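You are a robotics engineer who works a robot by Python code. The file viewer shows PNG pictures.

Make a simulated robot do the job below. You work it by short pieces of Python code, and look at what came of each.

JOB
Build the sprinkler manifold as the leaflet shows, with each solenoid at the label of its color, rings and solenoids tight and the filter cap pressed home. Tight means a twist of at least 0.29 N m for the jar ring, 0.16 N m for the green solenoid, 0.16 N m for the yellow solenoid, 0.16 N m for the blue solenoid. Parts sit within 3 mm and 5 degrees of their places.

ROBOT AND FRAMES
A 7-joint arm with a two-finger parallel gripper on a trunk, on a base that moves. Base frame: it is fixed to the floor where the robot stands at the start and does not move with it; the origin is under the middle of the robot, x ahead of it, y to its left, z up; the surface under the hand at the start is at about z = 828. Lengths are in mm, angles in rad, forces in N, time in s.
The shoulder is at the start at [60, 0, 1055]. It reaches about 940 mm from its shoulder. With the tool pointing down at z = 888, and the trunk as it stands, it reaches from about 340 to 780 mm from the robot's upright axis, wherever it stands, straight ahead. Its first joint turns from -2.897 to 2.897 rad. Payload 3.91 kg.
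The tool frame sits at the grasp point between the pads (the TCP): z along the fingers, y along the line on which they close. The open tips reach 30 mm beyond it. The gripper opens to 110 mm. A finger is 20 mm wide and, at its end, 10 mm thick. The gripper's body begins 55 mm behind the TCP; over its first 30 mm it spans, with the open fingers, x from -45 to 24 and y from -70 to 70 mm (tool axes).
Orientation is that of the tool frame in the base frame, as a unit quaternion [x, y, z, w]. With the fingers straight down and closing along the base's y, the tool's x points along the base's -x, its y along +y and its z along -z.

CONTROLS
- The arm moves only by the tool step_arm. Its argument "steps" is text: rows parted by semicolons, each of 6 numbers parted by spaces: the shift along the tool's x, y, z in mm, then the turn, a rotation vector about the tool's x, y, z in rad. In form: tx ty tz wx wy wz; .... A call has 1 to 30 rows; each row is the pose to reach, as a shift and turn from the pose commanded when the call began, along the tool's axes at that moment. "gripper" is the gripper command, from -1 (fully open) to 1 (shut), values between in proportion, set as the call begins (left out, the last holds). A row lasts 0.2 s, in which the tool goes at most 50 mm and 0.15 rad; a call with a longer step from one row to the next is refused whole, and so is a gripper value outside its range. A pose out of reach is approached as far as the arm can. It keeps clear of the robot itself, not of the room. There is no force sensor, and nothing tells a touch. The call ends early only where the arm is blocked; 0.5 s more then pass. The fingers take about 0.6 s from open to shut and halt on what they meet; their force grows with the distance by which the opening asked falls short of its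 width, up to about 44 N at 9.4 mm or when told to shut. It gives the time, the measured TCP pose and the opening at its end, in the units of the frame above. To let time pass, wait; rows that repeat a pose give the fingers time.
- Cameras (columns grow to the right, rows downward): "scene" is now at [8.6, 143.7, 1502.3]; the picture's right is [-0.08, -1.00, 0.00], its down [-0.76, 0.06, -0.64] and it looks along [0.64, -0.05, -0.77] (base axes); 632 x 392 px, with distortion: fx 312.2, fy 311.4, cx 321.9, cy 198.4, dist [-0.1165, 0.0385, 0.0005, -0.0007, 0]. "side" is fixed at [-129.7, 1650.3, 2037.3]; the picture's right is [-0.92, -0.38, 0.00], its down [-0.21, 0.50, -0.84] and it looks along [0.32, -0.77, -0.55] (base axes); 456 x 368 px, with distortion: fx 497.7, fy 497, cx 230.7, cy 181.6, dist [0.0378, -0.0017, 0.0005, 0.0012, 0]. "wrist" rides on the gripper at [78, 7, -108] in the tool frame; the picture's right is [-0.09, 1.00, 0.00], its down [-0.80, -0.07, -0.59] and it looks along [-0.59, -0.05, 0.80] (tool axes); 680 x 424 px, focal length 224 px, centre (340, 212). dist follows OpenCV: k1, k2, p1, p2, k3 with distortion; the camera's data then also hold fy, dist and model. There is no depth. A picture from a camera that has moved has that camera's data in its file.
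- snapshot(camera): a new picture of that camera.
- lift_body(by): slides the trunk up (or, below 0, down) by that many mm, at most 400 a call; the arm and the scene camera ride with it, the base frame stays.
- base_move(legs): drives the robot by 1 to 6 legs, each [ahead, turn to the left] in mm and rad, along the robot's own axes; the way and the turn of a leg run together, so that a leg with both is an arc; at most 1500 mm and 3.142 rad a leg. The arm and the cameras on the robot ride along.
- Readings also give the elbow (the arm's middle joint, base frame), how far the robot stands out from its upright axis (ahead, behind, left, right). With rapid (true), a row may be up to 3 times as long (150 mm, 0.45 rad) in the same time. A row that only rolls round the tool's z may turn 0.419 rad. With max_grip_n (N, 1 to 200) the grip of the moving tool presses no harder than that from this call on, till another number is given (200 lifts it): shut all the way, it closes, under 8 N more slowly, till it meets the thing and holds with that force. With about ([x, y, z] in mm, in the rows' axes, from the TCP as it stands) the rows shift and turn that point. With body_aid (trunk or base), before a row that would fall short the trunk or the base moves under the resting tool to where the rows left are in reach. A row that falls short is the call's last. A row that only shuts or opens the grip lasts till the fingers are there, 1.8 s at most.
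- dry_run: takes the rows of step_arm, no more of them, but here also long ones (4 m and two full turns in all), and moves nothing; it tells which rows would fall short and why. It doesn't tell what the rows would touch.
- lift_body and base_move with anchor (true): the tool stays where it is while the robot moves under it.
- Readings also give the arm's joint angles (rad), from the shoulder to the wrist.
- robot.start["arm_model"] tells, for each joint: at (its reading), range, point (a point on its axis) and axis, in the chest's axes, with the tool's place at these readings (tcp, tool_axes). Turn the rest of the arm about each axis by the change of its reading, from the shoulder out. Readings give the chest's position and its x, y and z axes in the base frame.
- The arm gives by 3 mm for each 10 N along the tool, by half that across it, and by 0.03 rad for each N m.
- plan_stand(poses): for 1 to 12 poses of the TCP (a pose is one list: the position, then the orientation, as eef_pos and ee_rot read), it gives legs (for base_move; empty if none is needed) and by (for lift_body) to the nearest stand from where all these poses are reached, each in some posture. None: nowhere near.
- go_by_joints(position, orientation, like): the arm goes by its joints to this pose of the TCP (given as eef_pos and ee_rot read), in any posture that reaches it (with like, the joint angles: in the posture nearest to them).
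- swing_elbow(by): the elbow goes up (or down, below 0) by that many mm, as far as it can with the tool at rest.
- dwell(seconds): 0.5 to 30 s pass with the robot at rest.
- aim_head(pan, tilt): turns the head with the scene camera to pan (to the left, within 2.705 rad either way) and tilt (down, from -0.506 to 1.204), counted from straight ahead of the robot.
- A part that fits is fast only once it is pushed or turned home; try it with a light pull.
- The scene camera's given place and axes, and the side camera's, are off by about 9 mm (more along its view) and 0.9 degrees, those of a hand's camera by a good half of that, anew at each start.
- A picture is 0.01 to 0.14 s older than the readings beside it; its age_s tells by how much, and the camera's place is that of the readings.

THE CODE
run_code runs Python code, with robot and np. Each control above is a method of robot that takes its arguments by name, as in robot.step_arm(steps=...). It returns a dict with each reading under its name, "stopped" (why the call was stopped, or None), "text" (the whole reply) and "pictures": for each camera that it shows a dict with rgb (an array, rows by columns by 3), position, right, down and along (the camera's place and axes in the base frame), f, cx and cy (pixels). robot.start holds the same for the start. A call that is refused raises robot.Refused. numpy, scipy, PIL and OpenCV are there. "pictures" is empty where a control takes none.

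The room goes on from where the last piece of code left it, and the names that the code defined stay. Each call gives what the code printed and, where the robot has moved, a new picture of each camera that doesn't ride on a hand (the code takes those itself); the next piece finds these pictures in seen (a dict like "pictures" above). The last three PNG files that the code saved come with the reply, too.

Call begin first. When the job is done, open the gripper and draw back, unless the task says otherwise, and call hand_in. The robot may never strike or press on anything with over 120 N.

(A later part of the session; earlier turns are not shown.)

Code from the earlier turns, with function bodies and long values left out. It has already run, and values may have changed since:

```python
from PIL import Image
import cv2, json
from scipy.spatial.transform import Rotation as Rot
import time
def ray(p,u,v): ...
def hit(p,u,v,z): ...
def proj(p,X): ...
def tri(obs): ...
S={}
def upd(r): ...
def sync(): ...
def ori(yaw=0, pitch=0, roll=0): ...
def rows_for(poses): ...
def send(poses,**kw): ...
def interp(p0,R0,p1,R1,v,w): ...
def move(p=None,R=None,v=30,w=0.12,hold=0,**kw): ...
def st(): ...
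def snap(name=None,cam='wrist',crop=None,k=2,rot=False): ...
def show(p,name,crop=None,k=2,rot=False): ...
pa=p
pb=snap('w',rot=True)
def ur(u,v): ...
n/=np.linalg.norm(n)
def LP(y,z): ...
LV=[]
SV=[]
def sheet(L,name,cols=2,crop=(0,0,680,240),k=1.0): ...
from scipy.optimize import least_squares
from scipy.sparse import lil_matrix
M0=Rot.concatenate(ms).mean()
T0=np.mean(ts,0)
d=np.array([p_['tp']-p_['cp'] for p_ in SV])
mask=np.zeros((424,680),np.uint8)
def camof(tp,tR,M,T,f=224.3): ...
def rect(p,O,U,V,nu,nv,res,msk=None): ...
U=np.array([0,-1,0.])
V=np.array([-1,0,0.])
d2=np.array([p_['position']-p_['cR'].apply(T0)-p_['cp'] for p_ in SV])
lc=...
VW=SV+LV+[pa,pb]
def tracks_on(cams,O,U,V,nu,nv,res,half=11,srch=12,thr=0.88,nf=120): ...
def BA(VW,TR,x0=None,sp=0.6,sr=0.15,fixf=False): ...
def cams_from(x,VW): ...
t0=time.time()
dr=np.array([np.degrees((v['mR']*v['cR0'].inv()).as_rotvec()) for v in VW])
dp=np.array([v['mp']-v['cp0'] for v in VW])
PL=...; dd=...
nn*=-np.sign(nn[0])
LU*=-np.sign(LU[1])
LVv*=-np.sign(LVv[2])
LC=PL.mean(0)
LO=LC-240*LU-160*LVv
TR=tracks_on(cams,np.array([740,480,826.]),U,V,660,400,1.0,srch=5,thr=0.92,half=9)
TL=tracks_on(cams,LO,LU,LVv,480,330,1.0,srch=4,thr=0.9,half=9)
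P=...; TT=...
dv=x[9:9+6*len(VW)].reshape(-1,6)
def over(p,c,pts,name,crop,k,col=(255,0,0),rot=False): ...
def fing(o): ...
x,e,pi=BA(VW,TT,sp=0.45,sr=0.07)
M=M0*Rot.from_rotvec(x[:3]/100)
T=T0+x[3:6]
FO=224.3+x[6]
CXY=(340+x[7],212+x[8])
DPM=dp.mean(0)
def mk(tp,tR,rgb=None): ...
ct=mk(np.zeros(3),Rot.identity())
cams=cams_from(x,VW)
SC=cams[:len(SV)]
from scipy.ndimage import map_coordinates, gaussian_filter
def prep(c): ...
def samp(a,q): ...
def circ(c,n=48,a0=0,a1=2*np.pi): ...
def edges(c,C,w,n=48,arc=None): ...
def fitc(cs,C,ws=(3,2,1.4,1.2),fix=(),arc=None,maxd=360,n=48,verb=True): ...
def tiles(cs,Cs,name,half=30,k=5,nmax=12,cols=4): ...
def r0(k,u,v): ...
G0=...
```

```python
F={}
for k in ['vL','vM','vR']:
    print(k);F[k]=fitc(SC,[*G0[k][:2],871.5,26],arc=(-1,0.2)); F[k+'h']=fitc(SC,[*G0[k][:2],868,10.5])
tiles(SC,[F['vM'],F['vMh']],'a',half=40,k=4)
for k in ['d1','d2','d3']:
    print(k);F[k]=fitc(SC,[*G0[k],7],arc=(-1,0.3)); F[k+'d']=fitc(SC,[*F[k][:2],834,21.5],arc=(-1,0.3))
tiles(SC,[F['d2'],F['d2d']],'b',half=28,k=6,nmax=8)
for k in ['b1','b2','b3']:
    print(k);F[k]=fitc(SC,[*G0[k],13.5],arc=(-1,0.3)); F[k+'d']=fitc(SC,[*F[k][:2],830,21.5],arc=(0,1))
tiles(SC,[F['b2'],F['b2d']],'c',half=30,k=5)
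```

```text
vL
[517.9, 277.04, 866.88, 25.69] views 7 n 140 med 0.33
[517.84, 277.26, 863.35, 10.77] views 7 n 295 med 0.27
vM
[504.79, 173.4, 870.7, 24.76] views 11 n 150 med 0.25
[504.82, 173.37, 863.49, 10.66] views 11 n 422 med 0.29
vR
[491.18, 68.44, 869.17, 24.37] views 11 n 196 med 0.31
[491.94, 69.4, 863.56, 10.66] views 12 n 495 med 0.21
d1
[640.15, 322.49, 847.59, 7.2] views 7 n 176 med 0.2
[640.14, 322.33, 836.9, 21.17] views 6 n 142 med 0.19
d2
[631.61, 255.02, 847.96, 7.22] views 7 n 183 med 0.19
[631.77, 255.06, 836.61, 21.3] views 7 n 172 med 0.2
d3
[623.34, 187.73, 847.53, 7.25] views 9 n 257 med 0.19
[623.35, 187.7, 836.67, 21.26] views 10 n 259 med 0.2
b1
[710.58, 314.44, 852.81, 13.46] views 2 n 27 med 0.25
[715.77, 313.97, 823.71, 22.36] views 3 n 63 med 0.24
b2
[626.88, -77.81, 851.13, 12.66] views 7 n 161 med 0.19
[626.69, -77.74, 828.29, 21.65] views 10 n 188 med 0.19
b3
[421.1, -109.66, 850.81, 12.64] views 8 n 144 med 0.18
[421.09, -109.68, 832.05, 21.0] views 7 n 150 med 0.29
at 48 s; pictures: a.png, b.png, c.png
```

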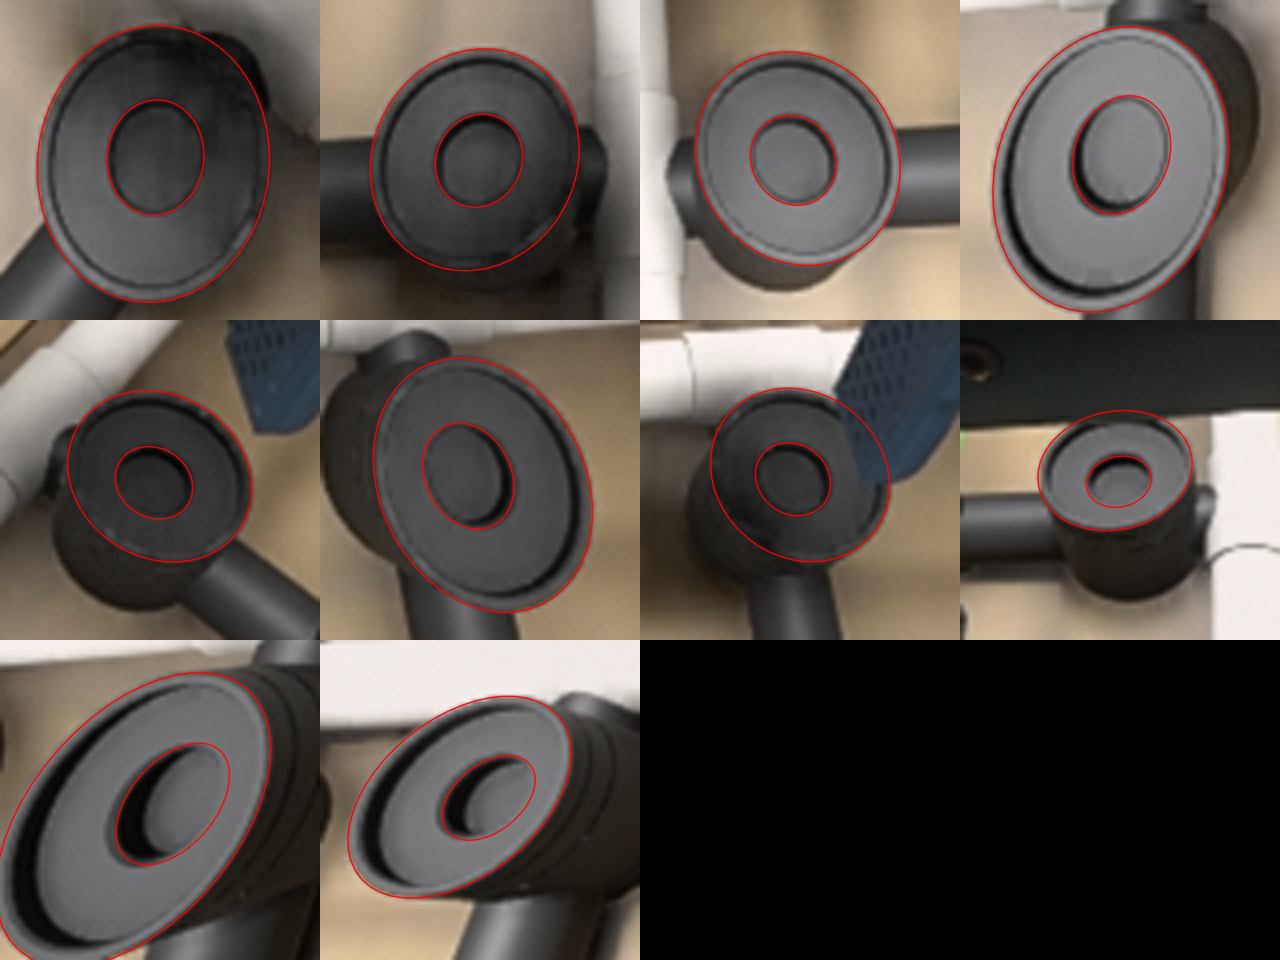

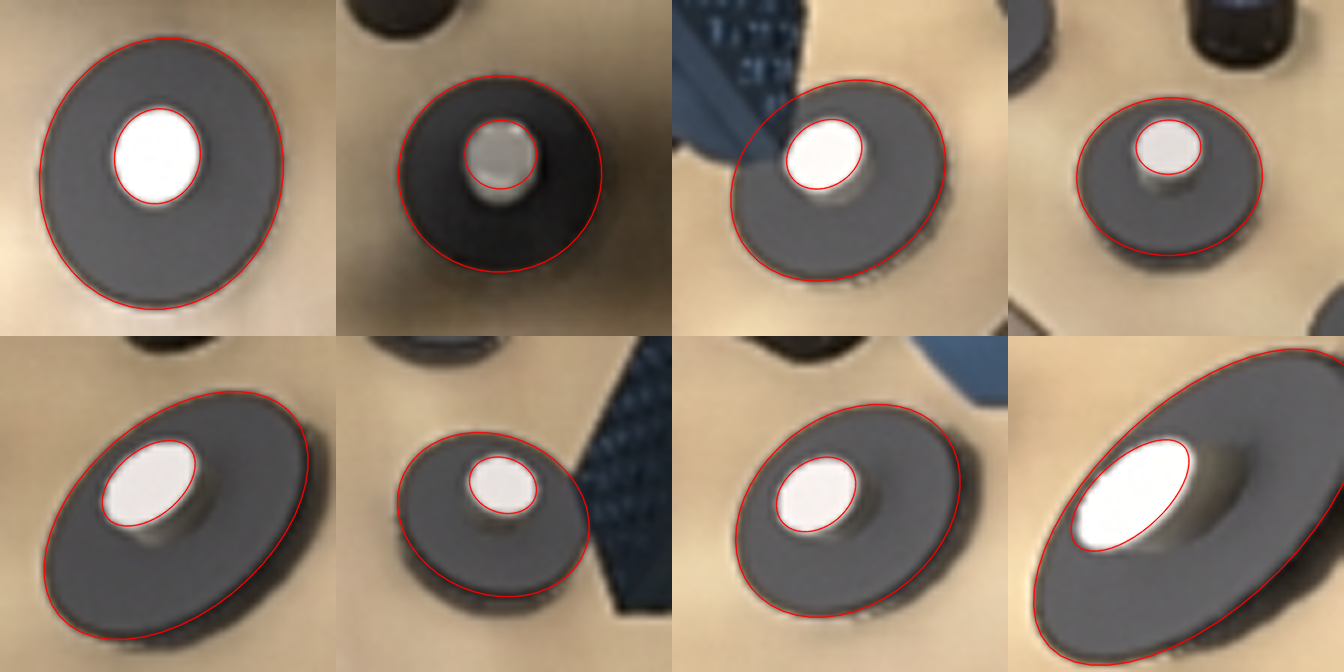

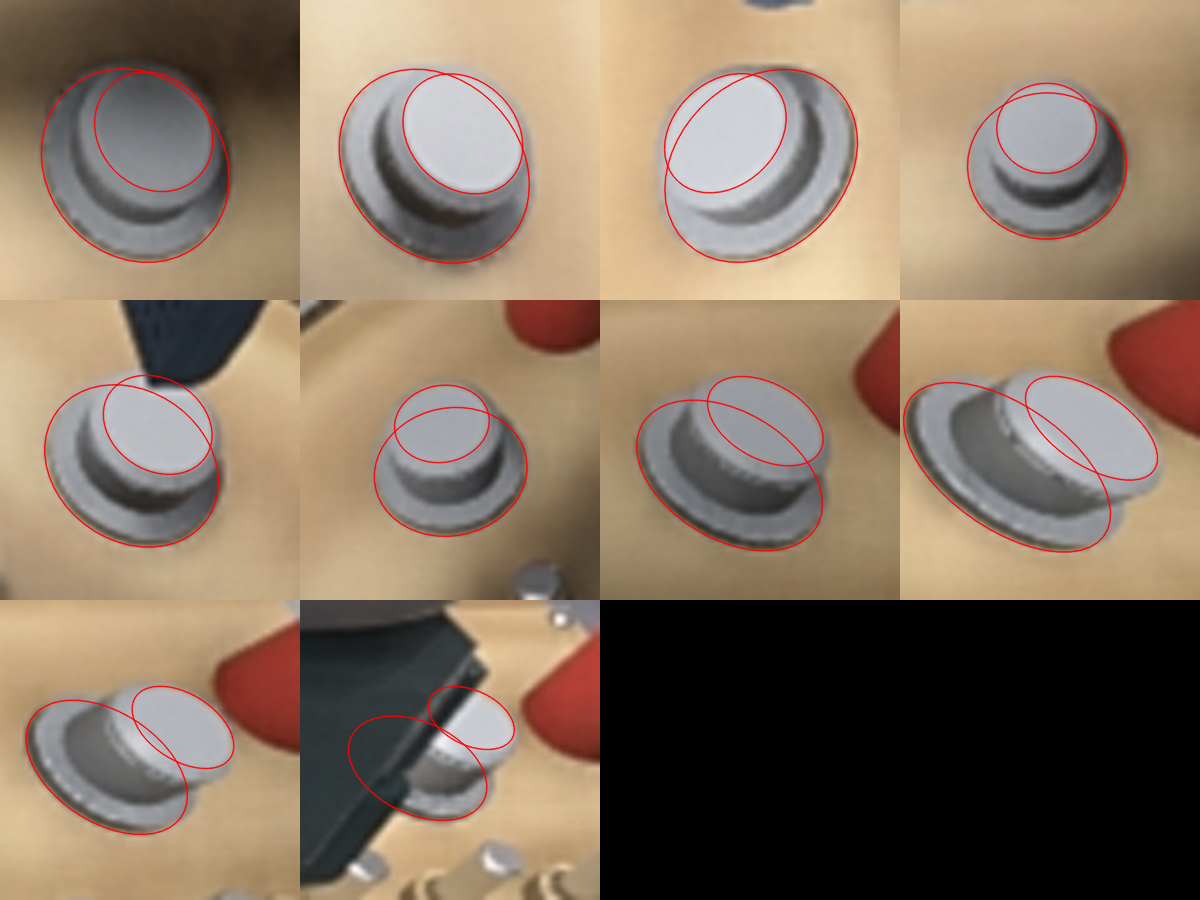

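```python
for k in ['vL','vM','vR']:
    print(k);F[k]=fitc(SC,[*F[k+'h'][:2],870.7,24.6],ws=(1.2,1.2,1.0),arc=(-1,0.1))
ex=np.array([0.992,-0.124,0]) 
def r1(k,u,v): # from sheet a
    return (SC[k],680-u-0.5,240-v-0.5)
G0['oL']=tri([r1(4,814-680,152),r1(5,309,378-240),r1(6,1066-680,463-240)])
G0['oM']=tri([r1(4,933-680,142),r1(5,409,370-240),r1(7,437,599-480)])
G0['oR']=tri([r1(4,1037-680,134),r1(3,189,161),r1(8,1124-680,630-480)])
for k in ['oL','oM','oR']:
    print(k,G0[k]);F[k]=fitc(SC,[*G0[k],10.5],arc=(-1,1),ws=(2,1.5,1.2)); F[k+'h']=fitc(SC,[*G0[k],7],ws=(2,1.5,1.2))
tiles(SC,[F['oM'],F['oMh']],'a',half=25,k=6)
print('fb');F['fb']=fitc(SC,[*G0['fb'],14.5],ws=(2,1.5,1.2));F['fbh']=fitc(SC,[*G0['fb'],11.5],ws=(2,1.5,1.2))
tiles(SC,[F['fb'],F['fbh']],'b',half=32,k=5)
for k in ['r1','r2','r3']:
    print(k);F[k]=fitc(SC,[*G0[k][:2],843,29],arc=(-1,0.1)); F[k+'h']=fitc(SC,[*F[k][:3],17],arc=(-1,1))
tiles(SC,[F['r3'],F['r3h']],'c',half=42,k=4)
```

```text
vL
[517.84, 277.08, 866.76, 25.74] views 7 n 121 med 0.31
vM
[504.77, 173.44, 870.78, 24.76] views 11 n 139 med 0.24
vR
[491.59, 69.39, 870.55, 24.65] views 10 n 154 med 0.25
oL [453.8 284.7 866.4]
[453.28, 285.88, 862.05, 10.17] views 5 n 185 med 0.34
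[453.71, 284.78, 862.82, 6.74] views 5 n 174 med 0.37
oM [440.4 181.4 855.4]
[440.48, 181.81, 853.37, 10.52] views 9 n 232 med 0.41
[440.39, 181.38, 852.76, 7.29] views 8 n 237 med 0.38
oR [427.2  78.1 859.9]
[427.57, 77.86, 862.52, 10.21] views 10 n 322 med 0.22
[427.53, 77.46, 861.69, 6.72] views 7 n 310 med 0.28
fb
[481.44, -14.96, 863.2, 14.56] views 10 n 359 med 0.24
[481.38, -14.89, 862.24, 11.59] views 10 n 320 med 0.2
r1
[688.31, 177.53, 843.31, 28.98] views 9 n 152 med 0.19
[688.62, 177.65, 842.88, 16.3] views 11 n 405 med 0.21
r2
[664.97, 102.75, 843.02, 29.11] views 11 n 200 med 0.2
[665.08, 102.9, 843.33, 16.22] views 9 n 367 med 0.23
r3
[647.93, 16.37, 843.16, 29.03] views 12 n 240 med 0.19
[647.89, 16.71, 843.5, 16.26] views 13 n 493 med 0.21
at 48 s; pictures: a.png, b.png, c.png
```

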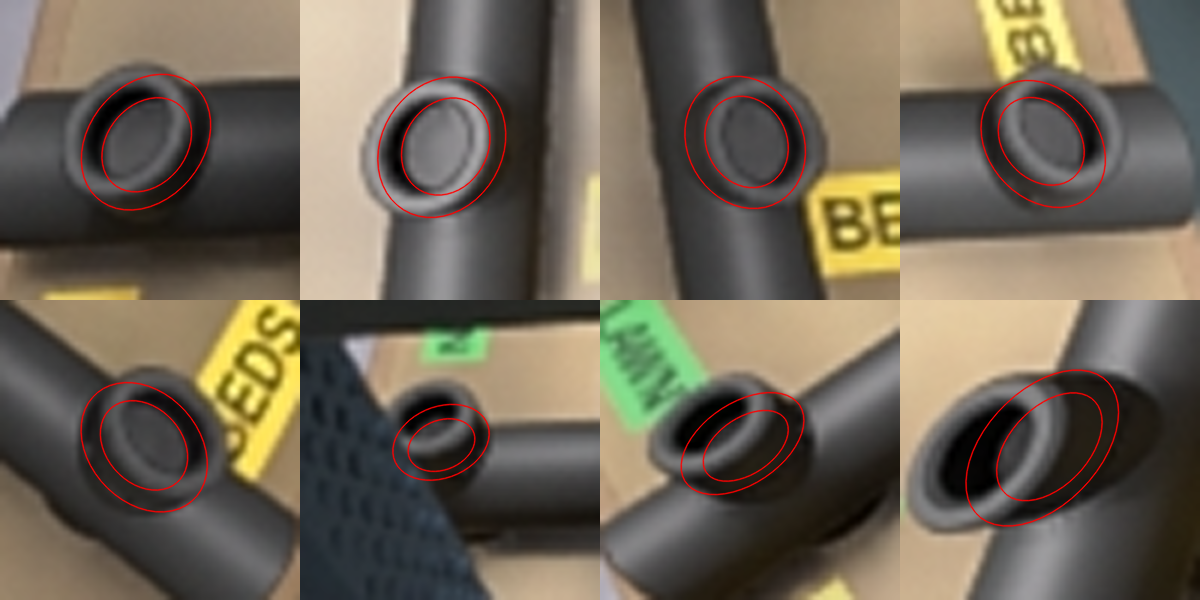

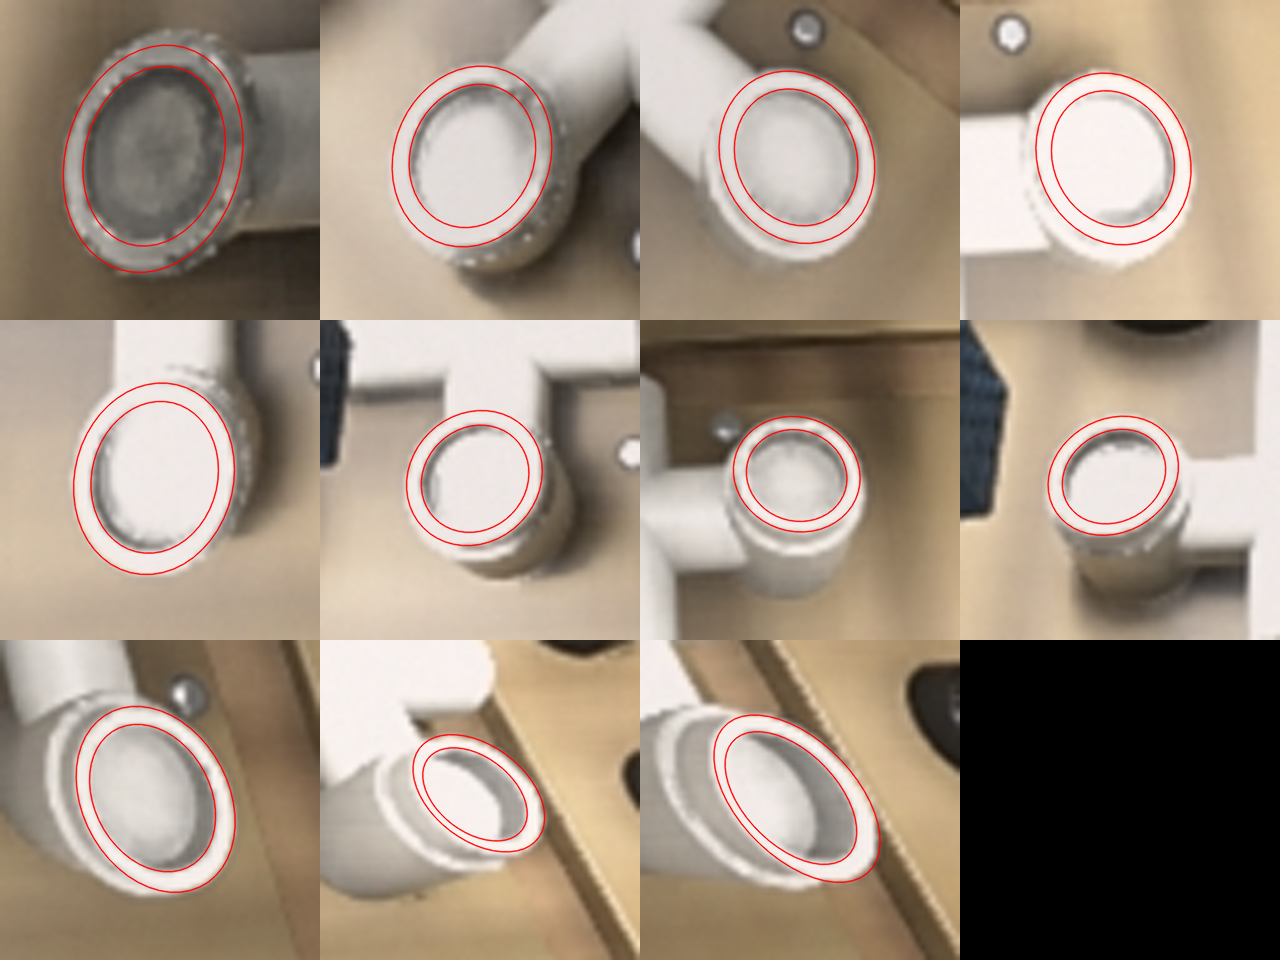

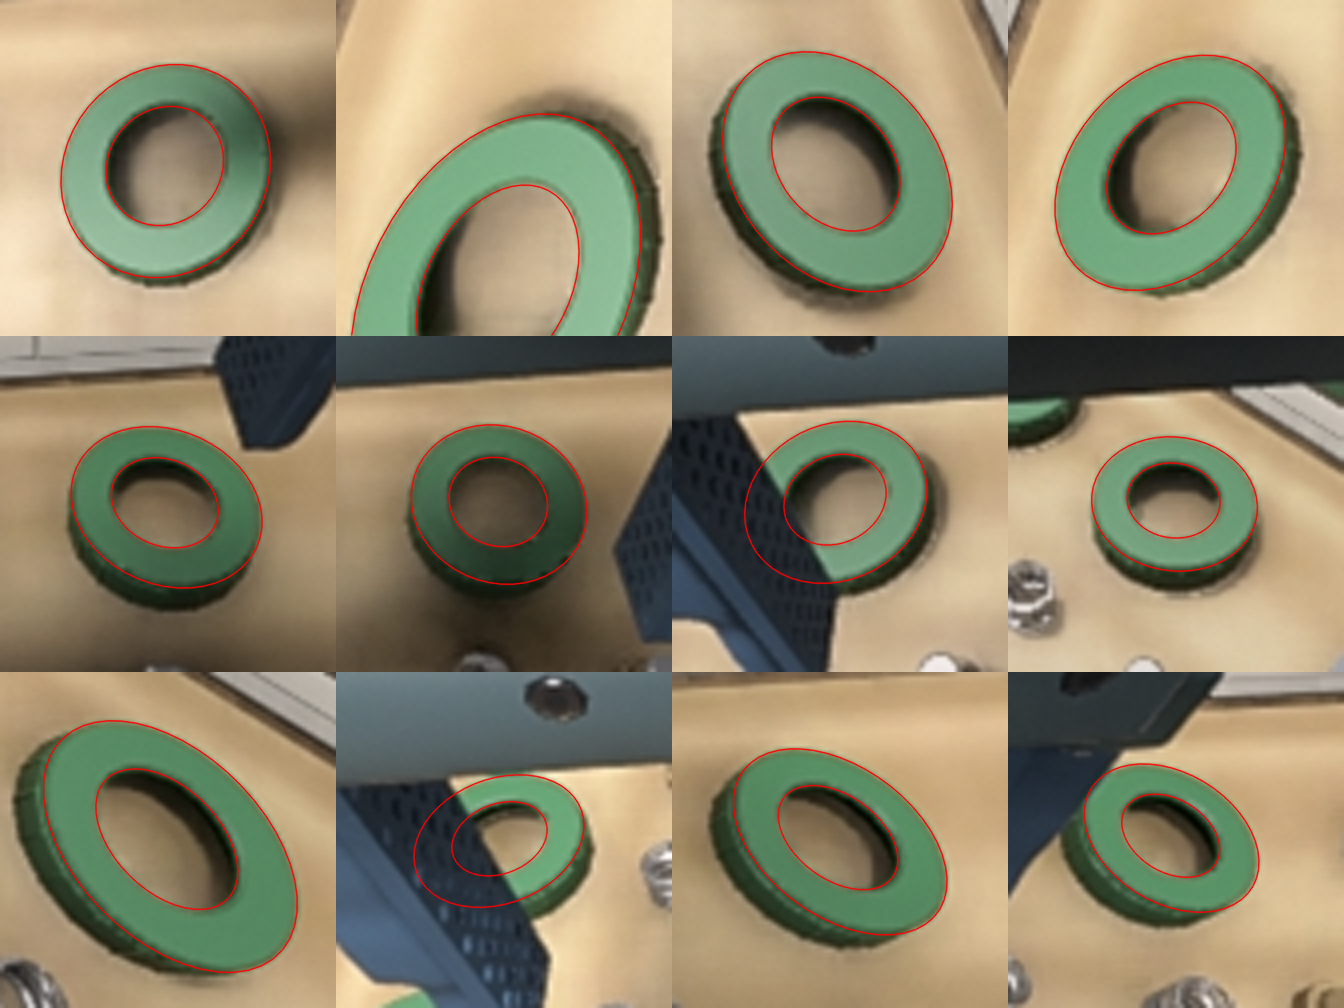

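```python
for k in ['p1','p2','p3']:
    print(k);F[k]=fitc(SC,[*G0[k],5],arc=(-1,0.5),ws=(2,1.5,1.2))
tiles(SC,[F['p2']],'a',half=22,k=7)
for k in ['sY','sG','sB']:
    print(k);F[k]=fitc(SC,[*G0[k],13],arc=(-1,0.1))
print('flt');F['flt']=fitc(SC,[*G0['flt'],10],arc=(-1,0.3));F['flth']=fitc(SC,[*F['flt'][:3],7.5],ws=(1.5,1.2))
print('cap');F['cap']=fitc(SC,[*G0['cap'],16],arc=(-1,0.1))
Image.fromarray(np.vstack([tiles(SC,[F['sG']],None,half=32,k=5,nmax=4),tiles(SC,[F['flt']],None,half=32,k=5,nmax=4),tiles(SC,[F['cap']],None,half=32,k=5,nmax=4)])).save('b.png')
tiles(SC,[[*G0['sp2'],0]],'c',half=22,k=7)
```

```text
p1
[581.1, -13.13, 854.41, 4.83] views 12 n 277 med 0.37
p2
[576.25, -52.58, 854.16, 4.74] views 10 n 249 med 0.23
p3
[571.42, -92.05, 855.98, 4.79] views 9 n 267 med 0.35
sY
[531.14, -113.78, 863.66, 13.53] views 10 n 226 med 0.21
sG
[475.68, -109.23, 863.42, 13.6] views 9 n 174 med 0.2
sB
[681.39, 268.56, 864.49, 13.55] views 4 n 86 med 0.2
flt
[577.52, -128.92, 862.43, 10.92] views 8 n 178 med 0.28
[577.28, -126.73, 867.25, 7.83] views 8 n 305 med 0.27
cap
[635.93, -143.63, 869.45, 17.58] views 6 n 140 med 0.2
at 48 s; pictures: a.png, b.png, c.png
```

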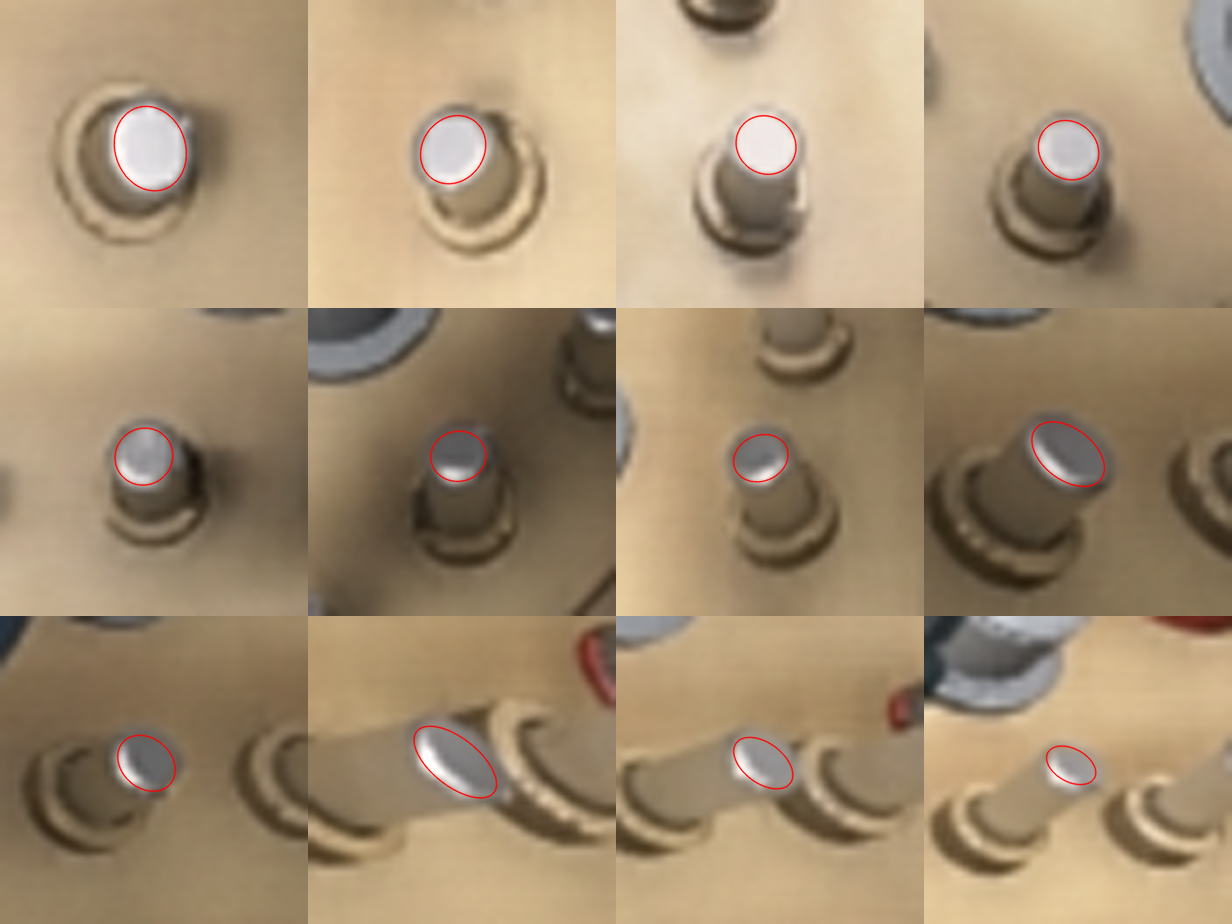

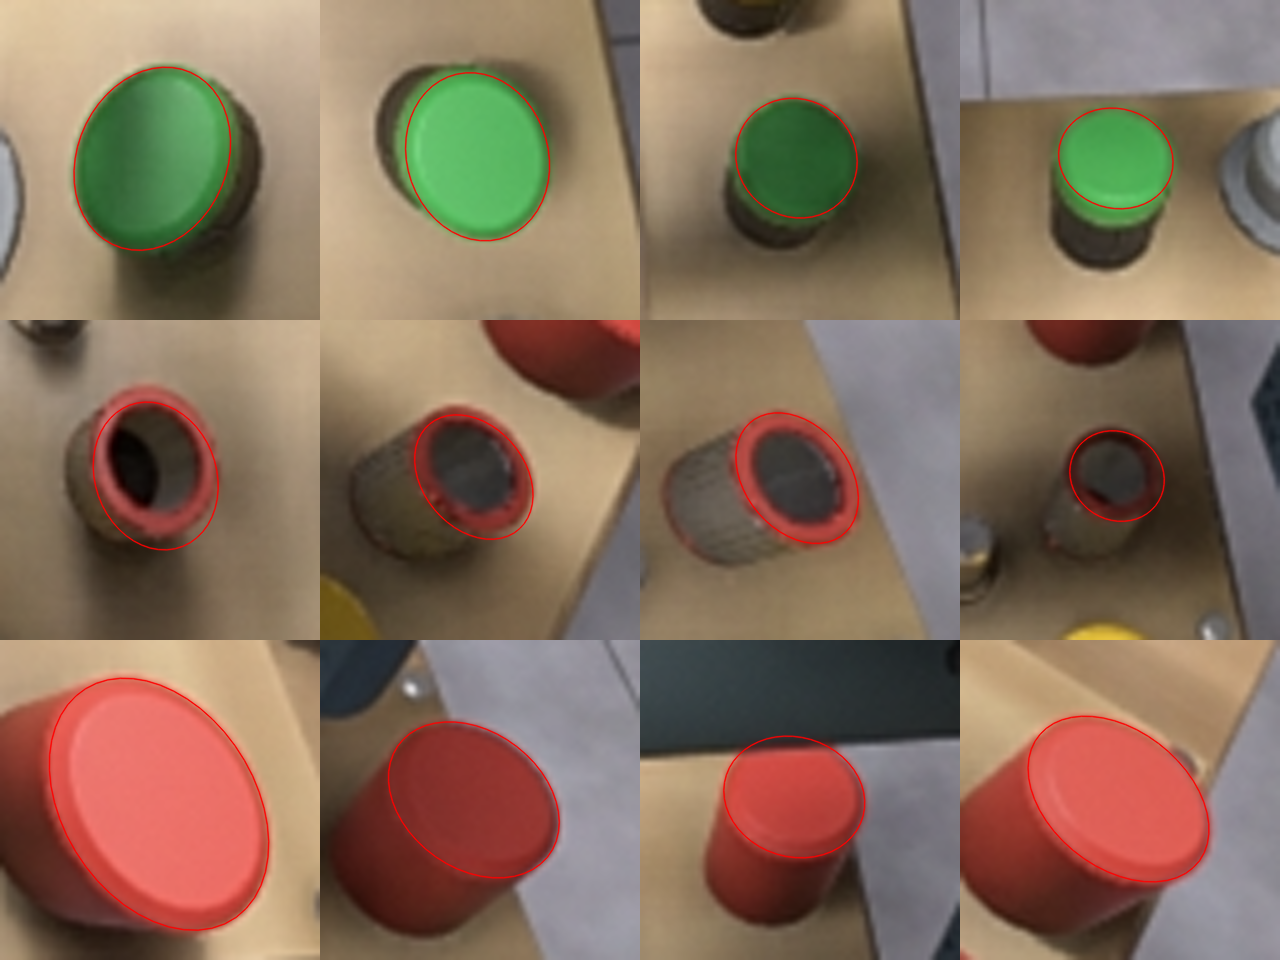

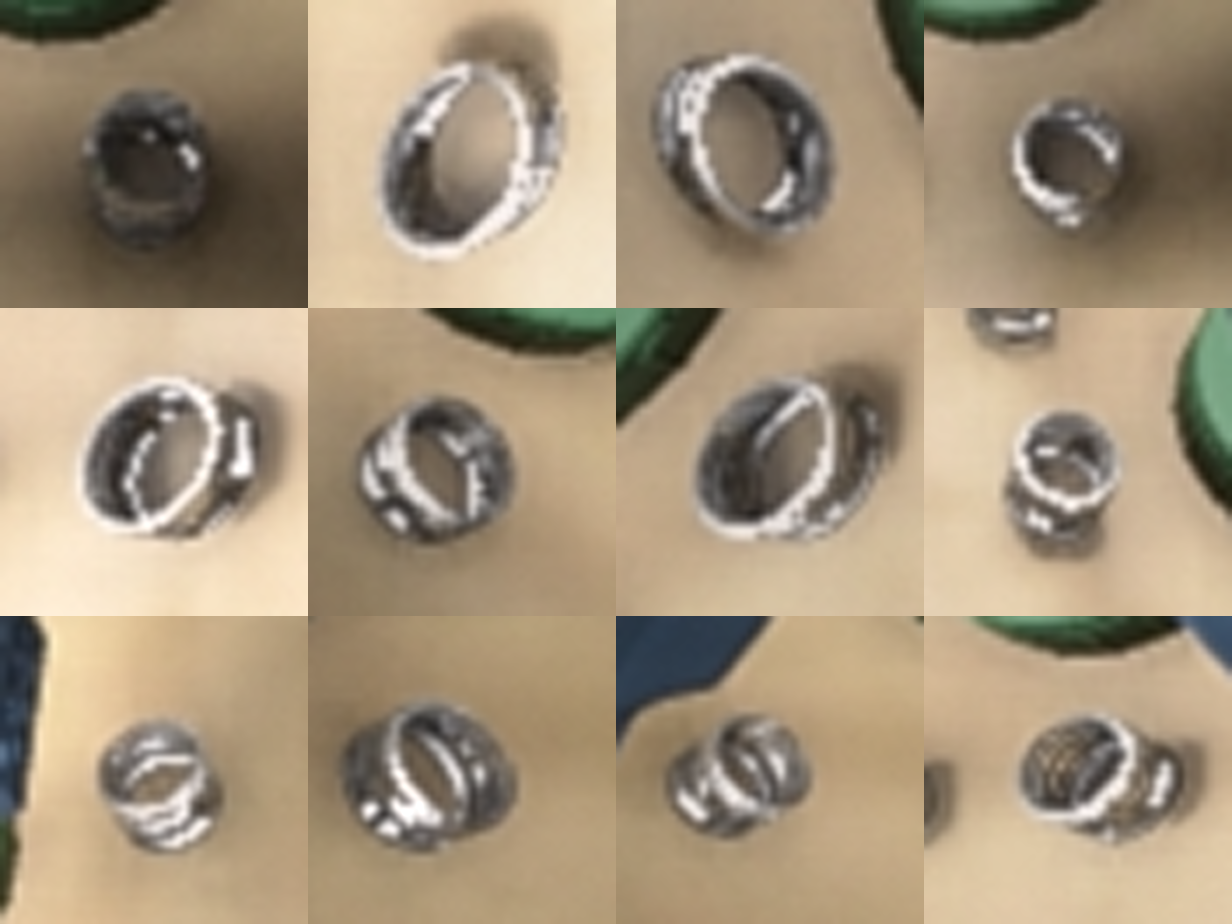

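```python
F['oM']=fitc(SC,[440.4,181.5,862.3,10.2],ws=(1.2,1.2));F['oL']=fitc(SC,[453.4,285.3,862.3,10.2],ws=(1.2,1.2))
F['oMh']=fitc(SC,[440.4,181.5,862,6.7],ws=(1.2,1.2));F['oLh']=fitc(SC,[453.4,285.3,862,6.7],ws=(1.2,1.2))
F['vL']=fitc(SC,[517.84,277.26,870.7,24.7],ws=(1.2,1.2),arc=(-1,0.1),fix=(2,3))
F['flt']=fitc(SC,[*F['flth'][:3],10.3],ws=(1.2,1.2))
def G(o): return float(np.clip(1-o/55,-1,1))
def gmask(o):
    m=np.full((424,680),255,np.uint8)
    cv2.fillPoly(m,[np.array([(150,290),(180,240),(250,236),(440,220),(520,215),(545,235),(550,275),(645,380),(645,424),(70,424),(72,380)],np.int32)],0)
    for s_ in (1,-1):
        P=np.array([(a,s_*(o/2+b),z) for a,b,z in [(11,-.5,31),(-11,-.5,31),(11,11,31),(-11,11,31),(13,-.5,-50),(-13,-.5,-50),(13,24,-50),(-13,24,-50),(12,18,5),(-12,18,5)]])
        cv2.fillConvexPoly(m,cv2.convexHull(np.round(proj(ct,P)).astype(np.int32)),0)
    return m
def look(name=None,crop=(250,90,430,230),k=6):
    p=snap(); Rc=Rot.from_matrix(np.stack([p['right'],p['down'],p['along']],1))*M0.inv()
    mR=Rot.concatenate([p['tR'],Rc]).mean(); mp=(p['tp']+p['position']-mR.apply(T0))/2-DPM
    pos=0.5*(S['cp']+mp) if np.linalg.norm(S['cp']-mp)<2.5 else mp
    c=mk(pos,mR,p['rgb']); c['tp']=pos;c['tR']=mR;c['mp']=mp;c['cp']=S['cp'].copy();c['mask']=gmask(S['open']);c['open']=S['open']
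    if name: show(c,name,crop,k,True)
    return c
def tip(xy,z): return np.array([xy[0],xy[1],z+30.])
def grip(o,n=None,rows=4):
    kw={} if n is None else dict(max_grip_n=n)
    r=send([(S['cp'],S['cR'])]*rows,gripper=G(o),**kw); return S['open']
YAW=-7;R0=ori(YAW)
ZS=915  # travel height of the tips
def goto(xy,z,R=None,zs=ZS,v=35,**kw):
    R=R0 if R is None else R
    if S['cp'][2]<zs+30-1: move([*S['cp'][:2],zs+30],v=25)
    move(tip(xy,max(zs,z)),R,v=v,w=0.14,**kw)
    if z<zs: move(tip(xy,z),R,v=15,hold=1)
grip(34)
goto(F['d1'],860); st()
c=look()
C=fitc([c],F['d1d'],fix=(2,3),arc=(-1,1));C2=fitc([c],F['d1'],fix=(2,3)); print(F['d1d'])
over(c,c,[circ(C),circ(C2)]+[c['tp']+c['tR'].apply(f_) for f_ in fing(S['open'])],'a',(250,90,430,230),6,rot=True);
```

```text
[440.58, 181.39, 862.69, 10.19] views 8 n 308 med 0.34
[453.21, 285.88, 862.01, 10.19] views 5 n 182 med 0.31
[440.32, 181.35, 861.25, 6.95] views 8 n 299 med 0.2
[453.64, 284.85, 862.1, 6.85] views 5 n 169 med 0.33
[517.18, 276.92, 870.7, 24.7] views 6 n 96 med 0.4
[577.08, -127.01, 865.8, 10.98] views 8 n 321 med 0.31
t 52.9 p [640.2 324.9 890.1] cmd [640.2 322.5 890. ] rot err deg [-0.12, -0.11, 0.0] open 34.0 q [-0.6, 1.0, -0.18, 1.08, 0.17, 1.07, 0.54]
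[640.29, 323.01, 836.9, 21.17] views 1 n 39 med 0.21
[640.37, 322.94, 847.59, 7.2] views 1 n 41 med 0.41
[640.1 322.3 836.9  21.2]
at 53 s; pictures: scene, side, a.png
```

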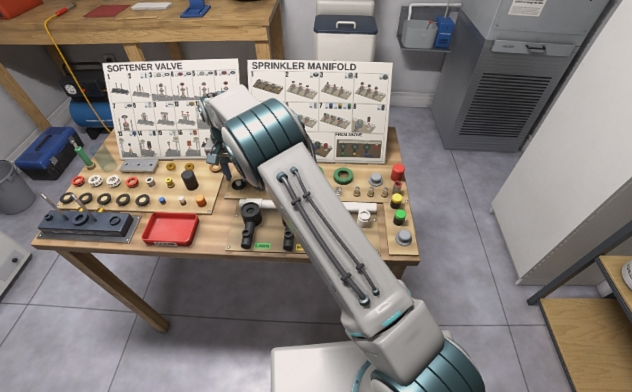

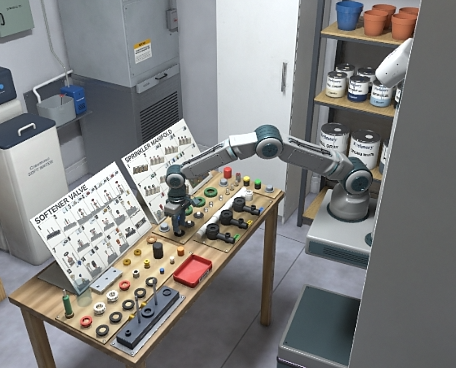

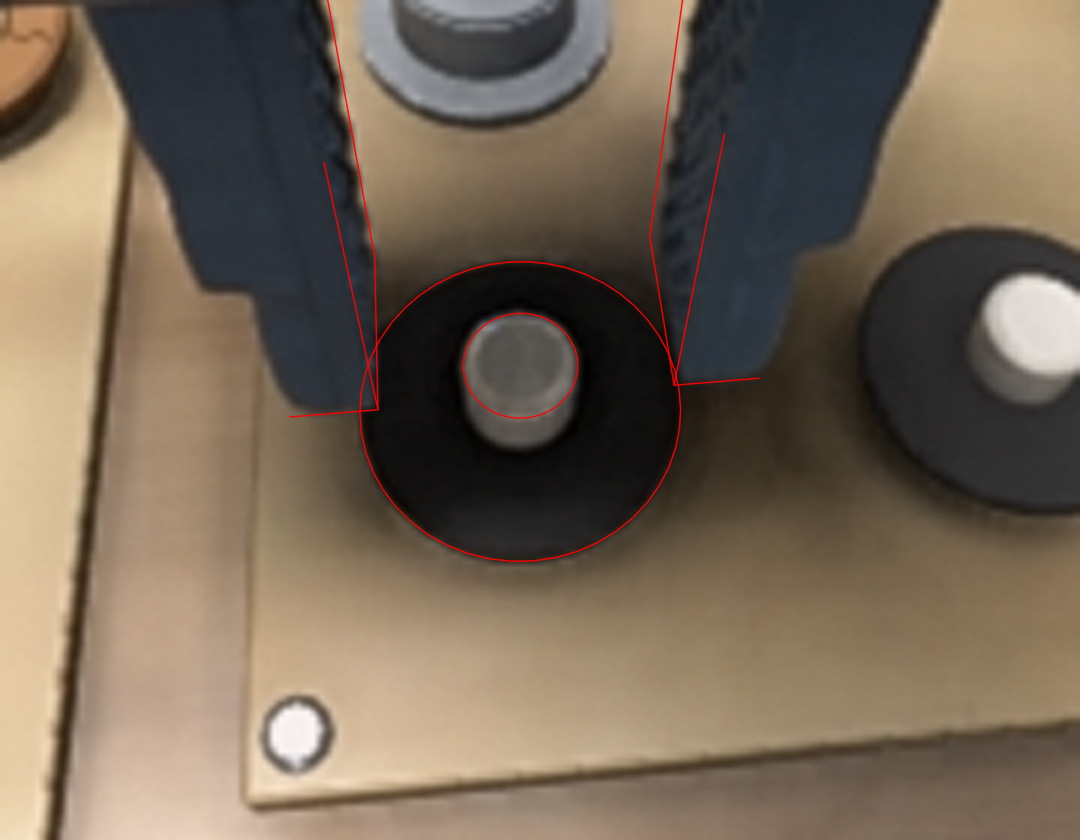

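```python
print(C[:2]-c['tp'][:2], c['mp']-c['cp'])
xy=S['cp'][:2]+(C[:2]-c['tp'][:2])*0.7
move(tip(xy,840),v=8,hold=1); st()
c0=look(); Cg=fitc([c0],C,fix=(2,3),arc=(0.3,1)); print(Cg[:2]-c0['tp'][:2])
print(grip(0,12,rows=7)); c1=look()
move(tip(xy,880),v=10,hold=1); st()
c2=look()
def inhand(c,C,**kw):
    # circle in the tool frame (z along the fingers)
    t=dict(ct);t['rgb']=c['rgb'];t['mask']=c['mask'] if 'nomask' not in kw else mask; kw.pop('nomask',None)
    return fitc([t],C,**kw),t
H,t=inhand(c2,[0,0,33.2,21.2],fix=(2,3),arc=(0.3,1))
cr=(280,110,400,210)
Image.fromarray(np.hstack([over(c1,c1,[circ(Cg)],None,cr,5,rot=True),over(c2,t,[circ(H)],None,cr,5,rot=True)])).save('a.png')
```

```text
[-0.1 -0. ] [ 0.5  1.1 -0.8]
t 54.1 p [637.6 323.2 871.6] cmd [640.1 322.5 870. ] rot err deg [-0.12, -0.11, 0.12] open 34.0 q [-0.6, 1.02, -0.18, 1.09, 0.17, 1.04, 0.54]
[640.39, 323.0, 836.9, 21.17] views 1 n 14 med 0.22
[ 0.8 -0.1]
12.9
t 58.4 p [639.  322.7 910.7] cmd [640.1 322.5 910. ] rot err deg [-0.24, -0.1, 0.12] open 12.9 q [-0.6, 0.97, -0.18, 1.08, 0.16, 1.11, 0.55]
[-0.52, -0.28, 33.2, 21.2] views 1 n 15 med 0.17
at 58 s; pictures: scene, side, a.png
```

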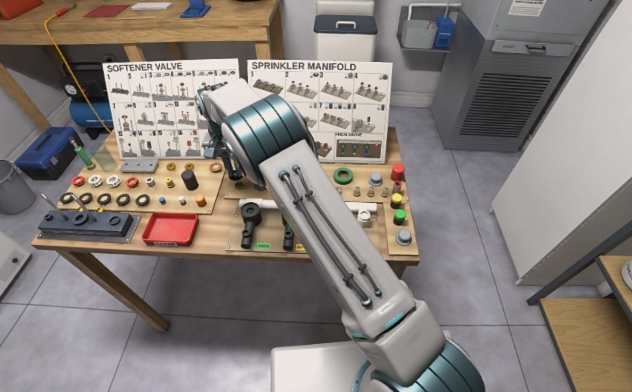

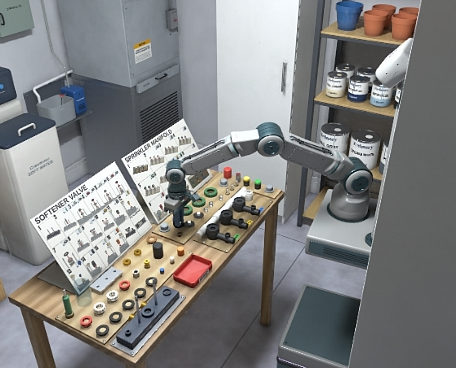

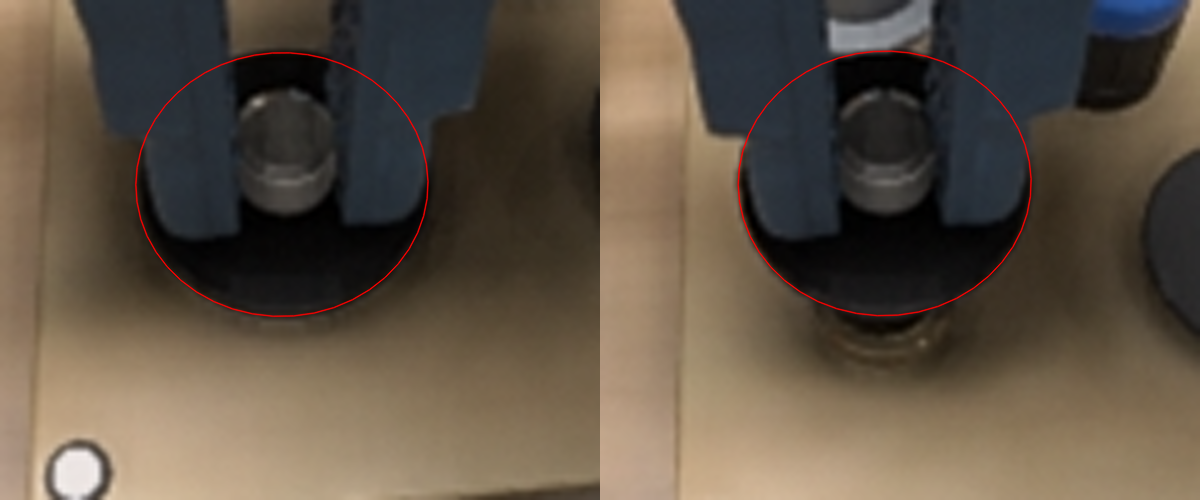

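```python
VAL={'L':np.array([517.8,277.25]),'M':np.array([504.8,173.4]),'R':np.array([491.8,69.45])}
PORT={'L':np.array([453.4,285.3]),'M':np.array([440.45,181.45]),'R':np.array([427.5,77.6])}
def offs(H,R=None): return (S['cR'] if R is None else R).apply([H[0],H[1],0])[:2]
def addmask(c,C,pad=1.5,dz=(0,)):
    m=c['mask'].copy()
    P=np.vstack([proj(ct,circ([C[0],C[1],C[2]+d_,C[3]+pad])) for d_ in dz])
    cv2.fillConvexPoly(m,cv2.convexHull(np.round(P).astype(np.int32)),0); c['mask']=m
goto(VAL['L']-offs(H),915); move(hold=1); st()
c=look(); addmask(c,H,dz=(0,3))
A=fitc([c],[*VAL['L'],870.7,24.7],fix=(2,3),ws=(1.5,1.2));B=fitc([c],[*VAL['L'],863.5,10.7],fix=(2,3),ws=(1.5,1.2))
print(c['tp'])
over(c,c,[circ(A),circ(B)],'a',(280,70,400,200),7,rot=True);
show(c,'b',(280,70,400,200),7,True)
```

```text
t 61.1 p [516.4 277.7 945.4] cmd [517.3 277.6 945. ] rot err deg [-0.24, -0.1, 0.0] open 12.9 q [-0.68, 0.6, -0.19, 1.69, 0.13, 0.87, 0.56]
[518.44, 277.77, 870.7, 24.7] views 1 n 20 med 0.28
[518.32, 276.61, 863.5, 10.7] views 1 n 4 med 0.12
[517.1 277.4 944.7]
at 61 s; pictures: scene, side, a.png, b.png
```

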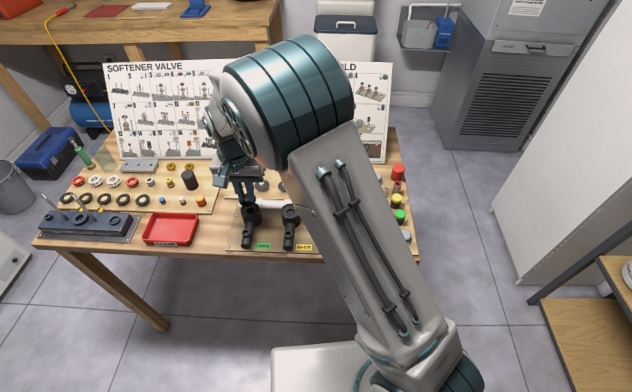

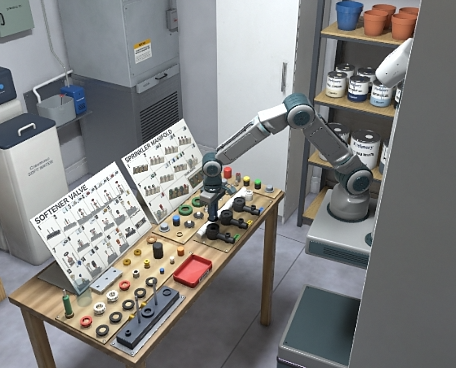

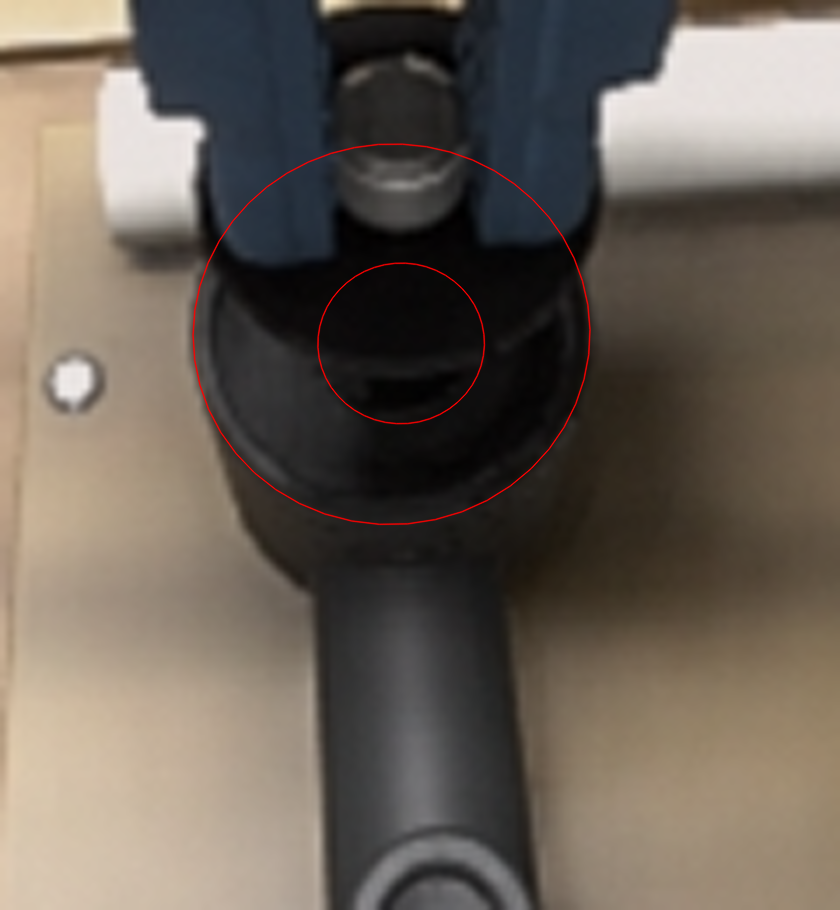

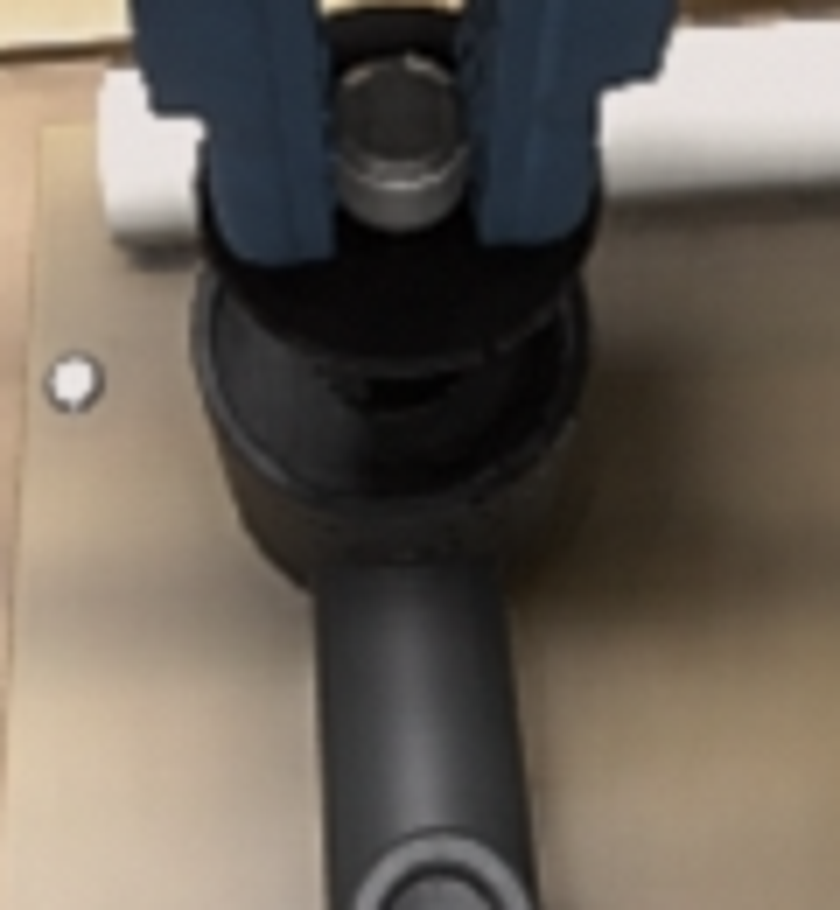

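```python
A1=fitc([c],[*PORT['L'],862.3,10.2],fix=(2,3),ws=(1.5,1.2));A2=fitc([c],[*PORT['L'],861.7,6.85],fix=(2,3),ws=(1.5,1.2))
# planar landmarks: labels and screws
def patch(cm,X,half,res=0.5,hv=None):
    hv=half if hv is None else hv
    nu=int(2*half/res)+1;nv=int(2*hv/res)+1
    im,m=rect(cm,np.array(X,float)-half*U-hv*V,U,V,nu,nv,res,cm.get('mask',mask));return cv2.GaussianBlur(im,(0,0),1.2).astype(np.float32),m
def ncc(W,T_):
    C_=cv2.matchTemplate(W,T_,cv2.TM_CCOEFF_NORMED);_,mx,_,(i,j)=cv2.minMaxLoc(C_);s_=C_.shape[0]//2
    if min(i,j)==0 or max(i,j)==2*s_:return None,0
    dx=(C_[j,i-1]-C_[j,i+1])/(2*(C_[j,i-1]-2*mx+C_[j,i+1]));dy=(C_[j-1,i]-C_[j+1,i])/(2*(C_[j-1,i]-2*mx+C_[j+1,i]))
    return np.array([i-s_+dx,j-s_+dy]),mx
def gz(a):
    g=a.mean(2);return ((g-cv2.GaussianBlur(g,(0,0),8))/(cv2.GaussianBlur(g,(0,0),8)+10)).astype(np.float32)
LM={}
init={'lawn':((430.5,251,824),20,11),'beds':((417,147,824),20,11),'pots':((405,43,824),20,11),'s1':((531,325,825),7,7),'s2':((431,336,825),7,7),'s3':((389,-33,825),7,7),'s4':((489,-45,825),7,7),'s5':((603.5,360.5,828),7,7)}
ims=[]
for k,(X,hu,hv) in init.items():
    X=np.array(X,float)
    for it in range(3):
        vs=[cm for cm in SC if (X-cm['position'])@cm['along']>50 and np.linalg.norm((cm['position']-X)[:2])<230 and patch(cm,X,hu,hv=hv)[1].min()>0]
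        vs.sort(key=lambda cm:np.linalg.norm(cm['position']-X)); T_=patch(vs[0],X,hu,hv=hv)[0];obs=[(vs[0],*proj(vs[0],X)[0])]
        for cm in vs[1:]:
            d_,mx=ncc(gz(patch(cm,X,hu+5,hv=hv+5)[0]),gz(T_))
            if mx>0.7:obs.append((cm,*proj(cm,X+0.5*(d_[0]*U+d_[1]*V))[0]))
        if len(obs)<2:break
        Xn=tri(obs); X=hit(vs[0],*obs[0][1:],Xn[2])
    print(k,Xn,len(obs),len(vs),np.round([np.linalg.norm(hit(*o,Xn[2])-Xn) for o in obs],1))
    LM[k]=(Xn,hu,hv,patch(vs[0],X,hu,hv=hv)[0]);ims.append(cv2.resize(LM[k][3],(160,120)))
Image.fromarray(np.hstack(ims).astype(np.uint8)).save('a.png')
def locate(cm,verb=True):
    D=[]
    for k,(X,hu,hv,T_) in LM.items():
        if (X-cm['position'])@cm['along']<50 or np.linalg.norm((cm['position']-X)[:2])>170:continue
        W,m=patch(cm,X,hu+3,hv=hv+3)
        if m[6:-6,6:-6].min()==0:continue
        d_,mx=ncc(gz(W),gz(T_))
        if mx>0.7:
            dd=0.5*(d_[0]*U+d_[1]*V)[:2];D.append((k,X,dd))
    if verb:print([(k,dd.round(2).tolist()) for k,X,dd in D])
    return D
locate(c);
```

```text
[453.49, 285.82, 862.3, 10.2] views 1 n 38 med 0.28
[453.16, 285.6, 861.7, 6.85] views 1 n 32 med 0.29
lawn [431.  251.2 825.7] 5 5 [0.1 0.1 0.1 0.1 0. ]
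beds [417.  146.9 825.7] 6 7 [0.2 0.1 0.1 0.1 0.1 0. ]
pots [405.2  43.7 826. ] 6 7 [0.3 0.2 0.2 0.  0.5 0.1]
s1 [530.7 324.9 825.8] 3 5 [0.2 0.1 0.1]
s2 [431.  335.6 826.3] 2 2 [0.1 0.1]
s3 [389.3 -32.6 825.5] 5 5 [0.5 0.2 0.4 0.2 0.4]
s4 [488.8 -45.  826.9] 6 8 [0.2 0.  0.1 0.  0.2 0.2]
s5 [603.3 360.5 827.9] 4 4 [0.2 0.1 0.1 0.3]
[('lawn', [0.62, 0.21]), ('beds', [0.45, -0.18]), ('s1', [1.07, 0.52])]
at 61 s; pictures: a.png
```

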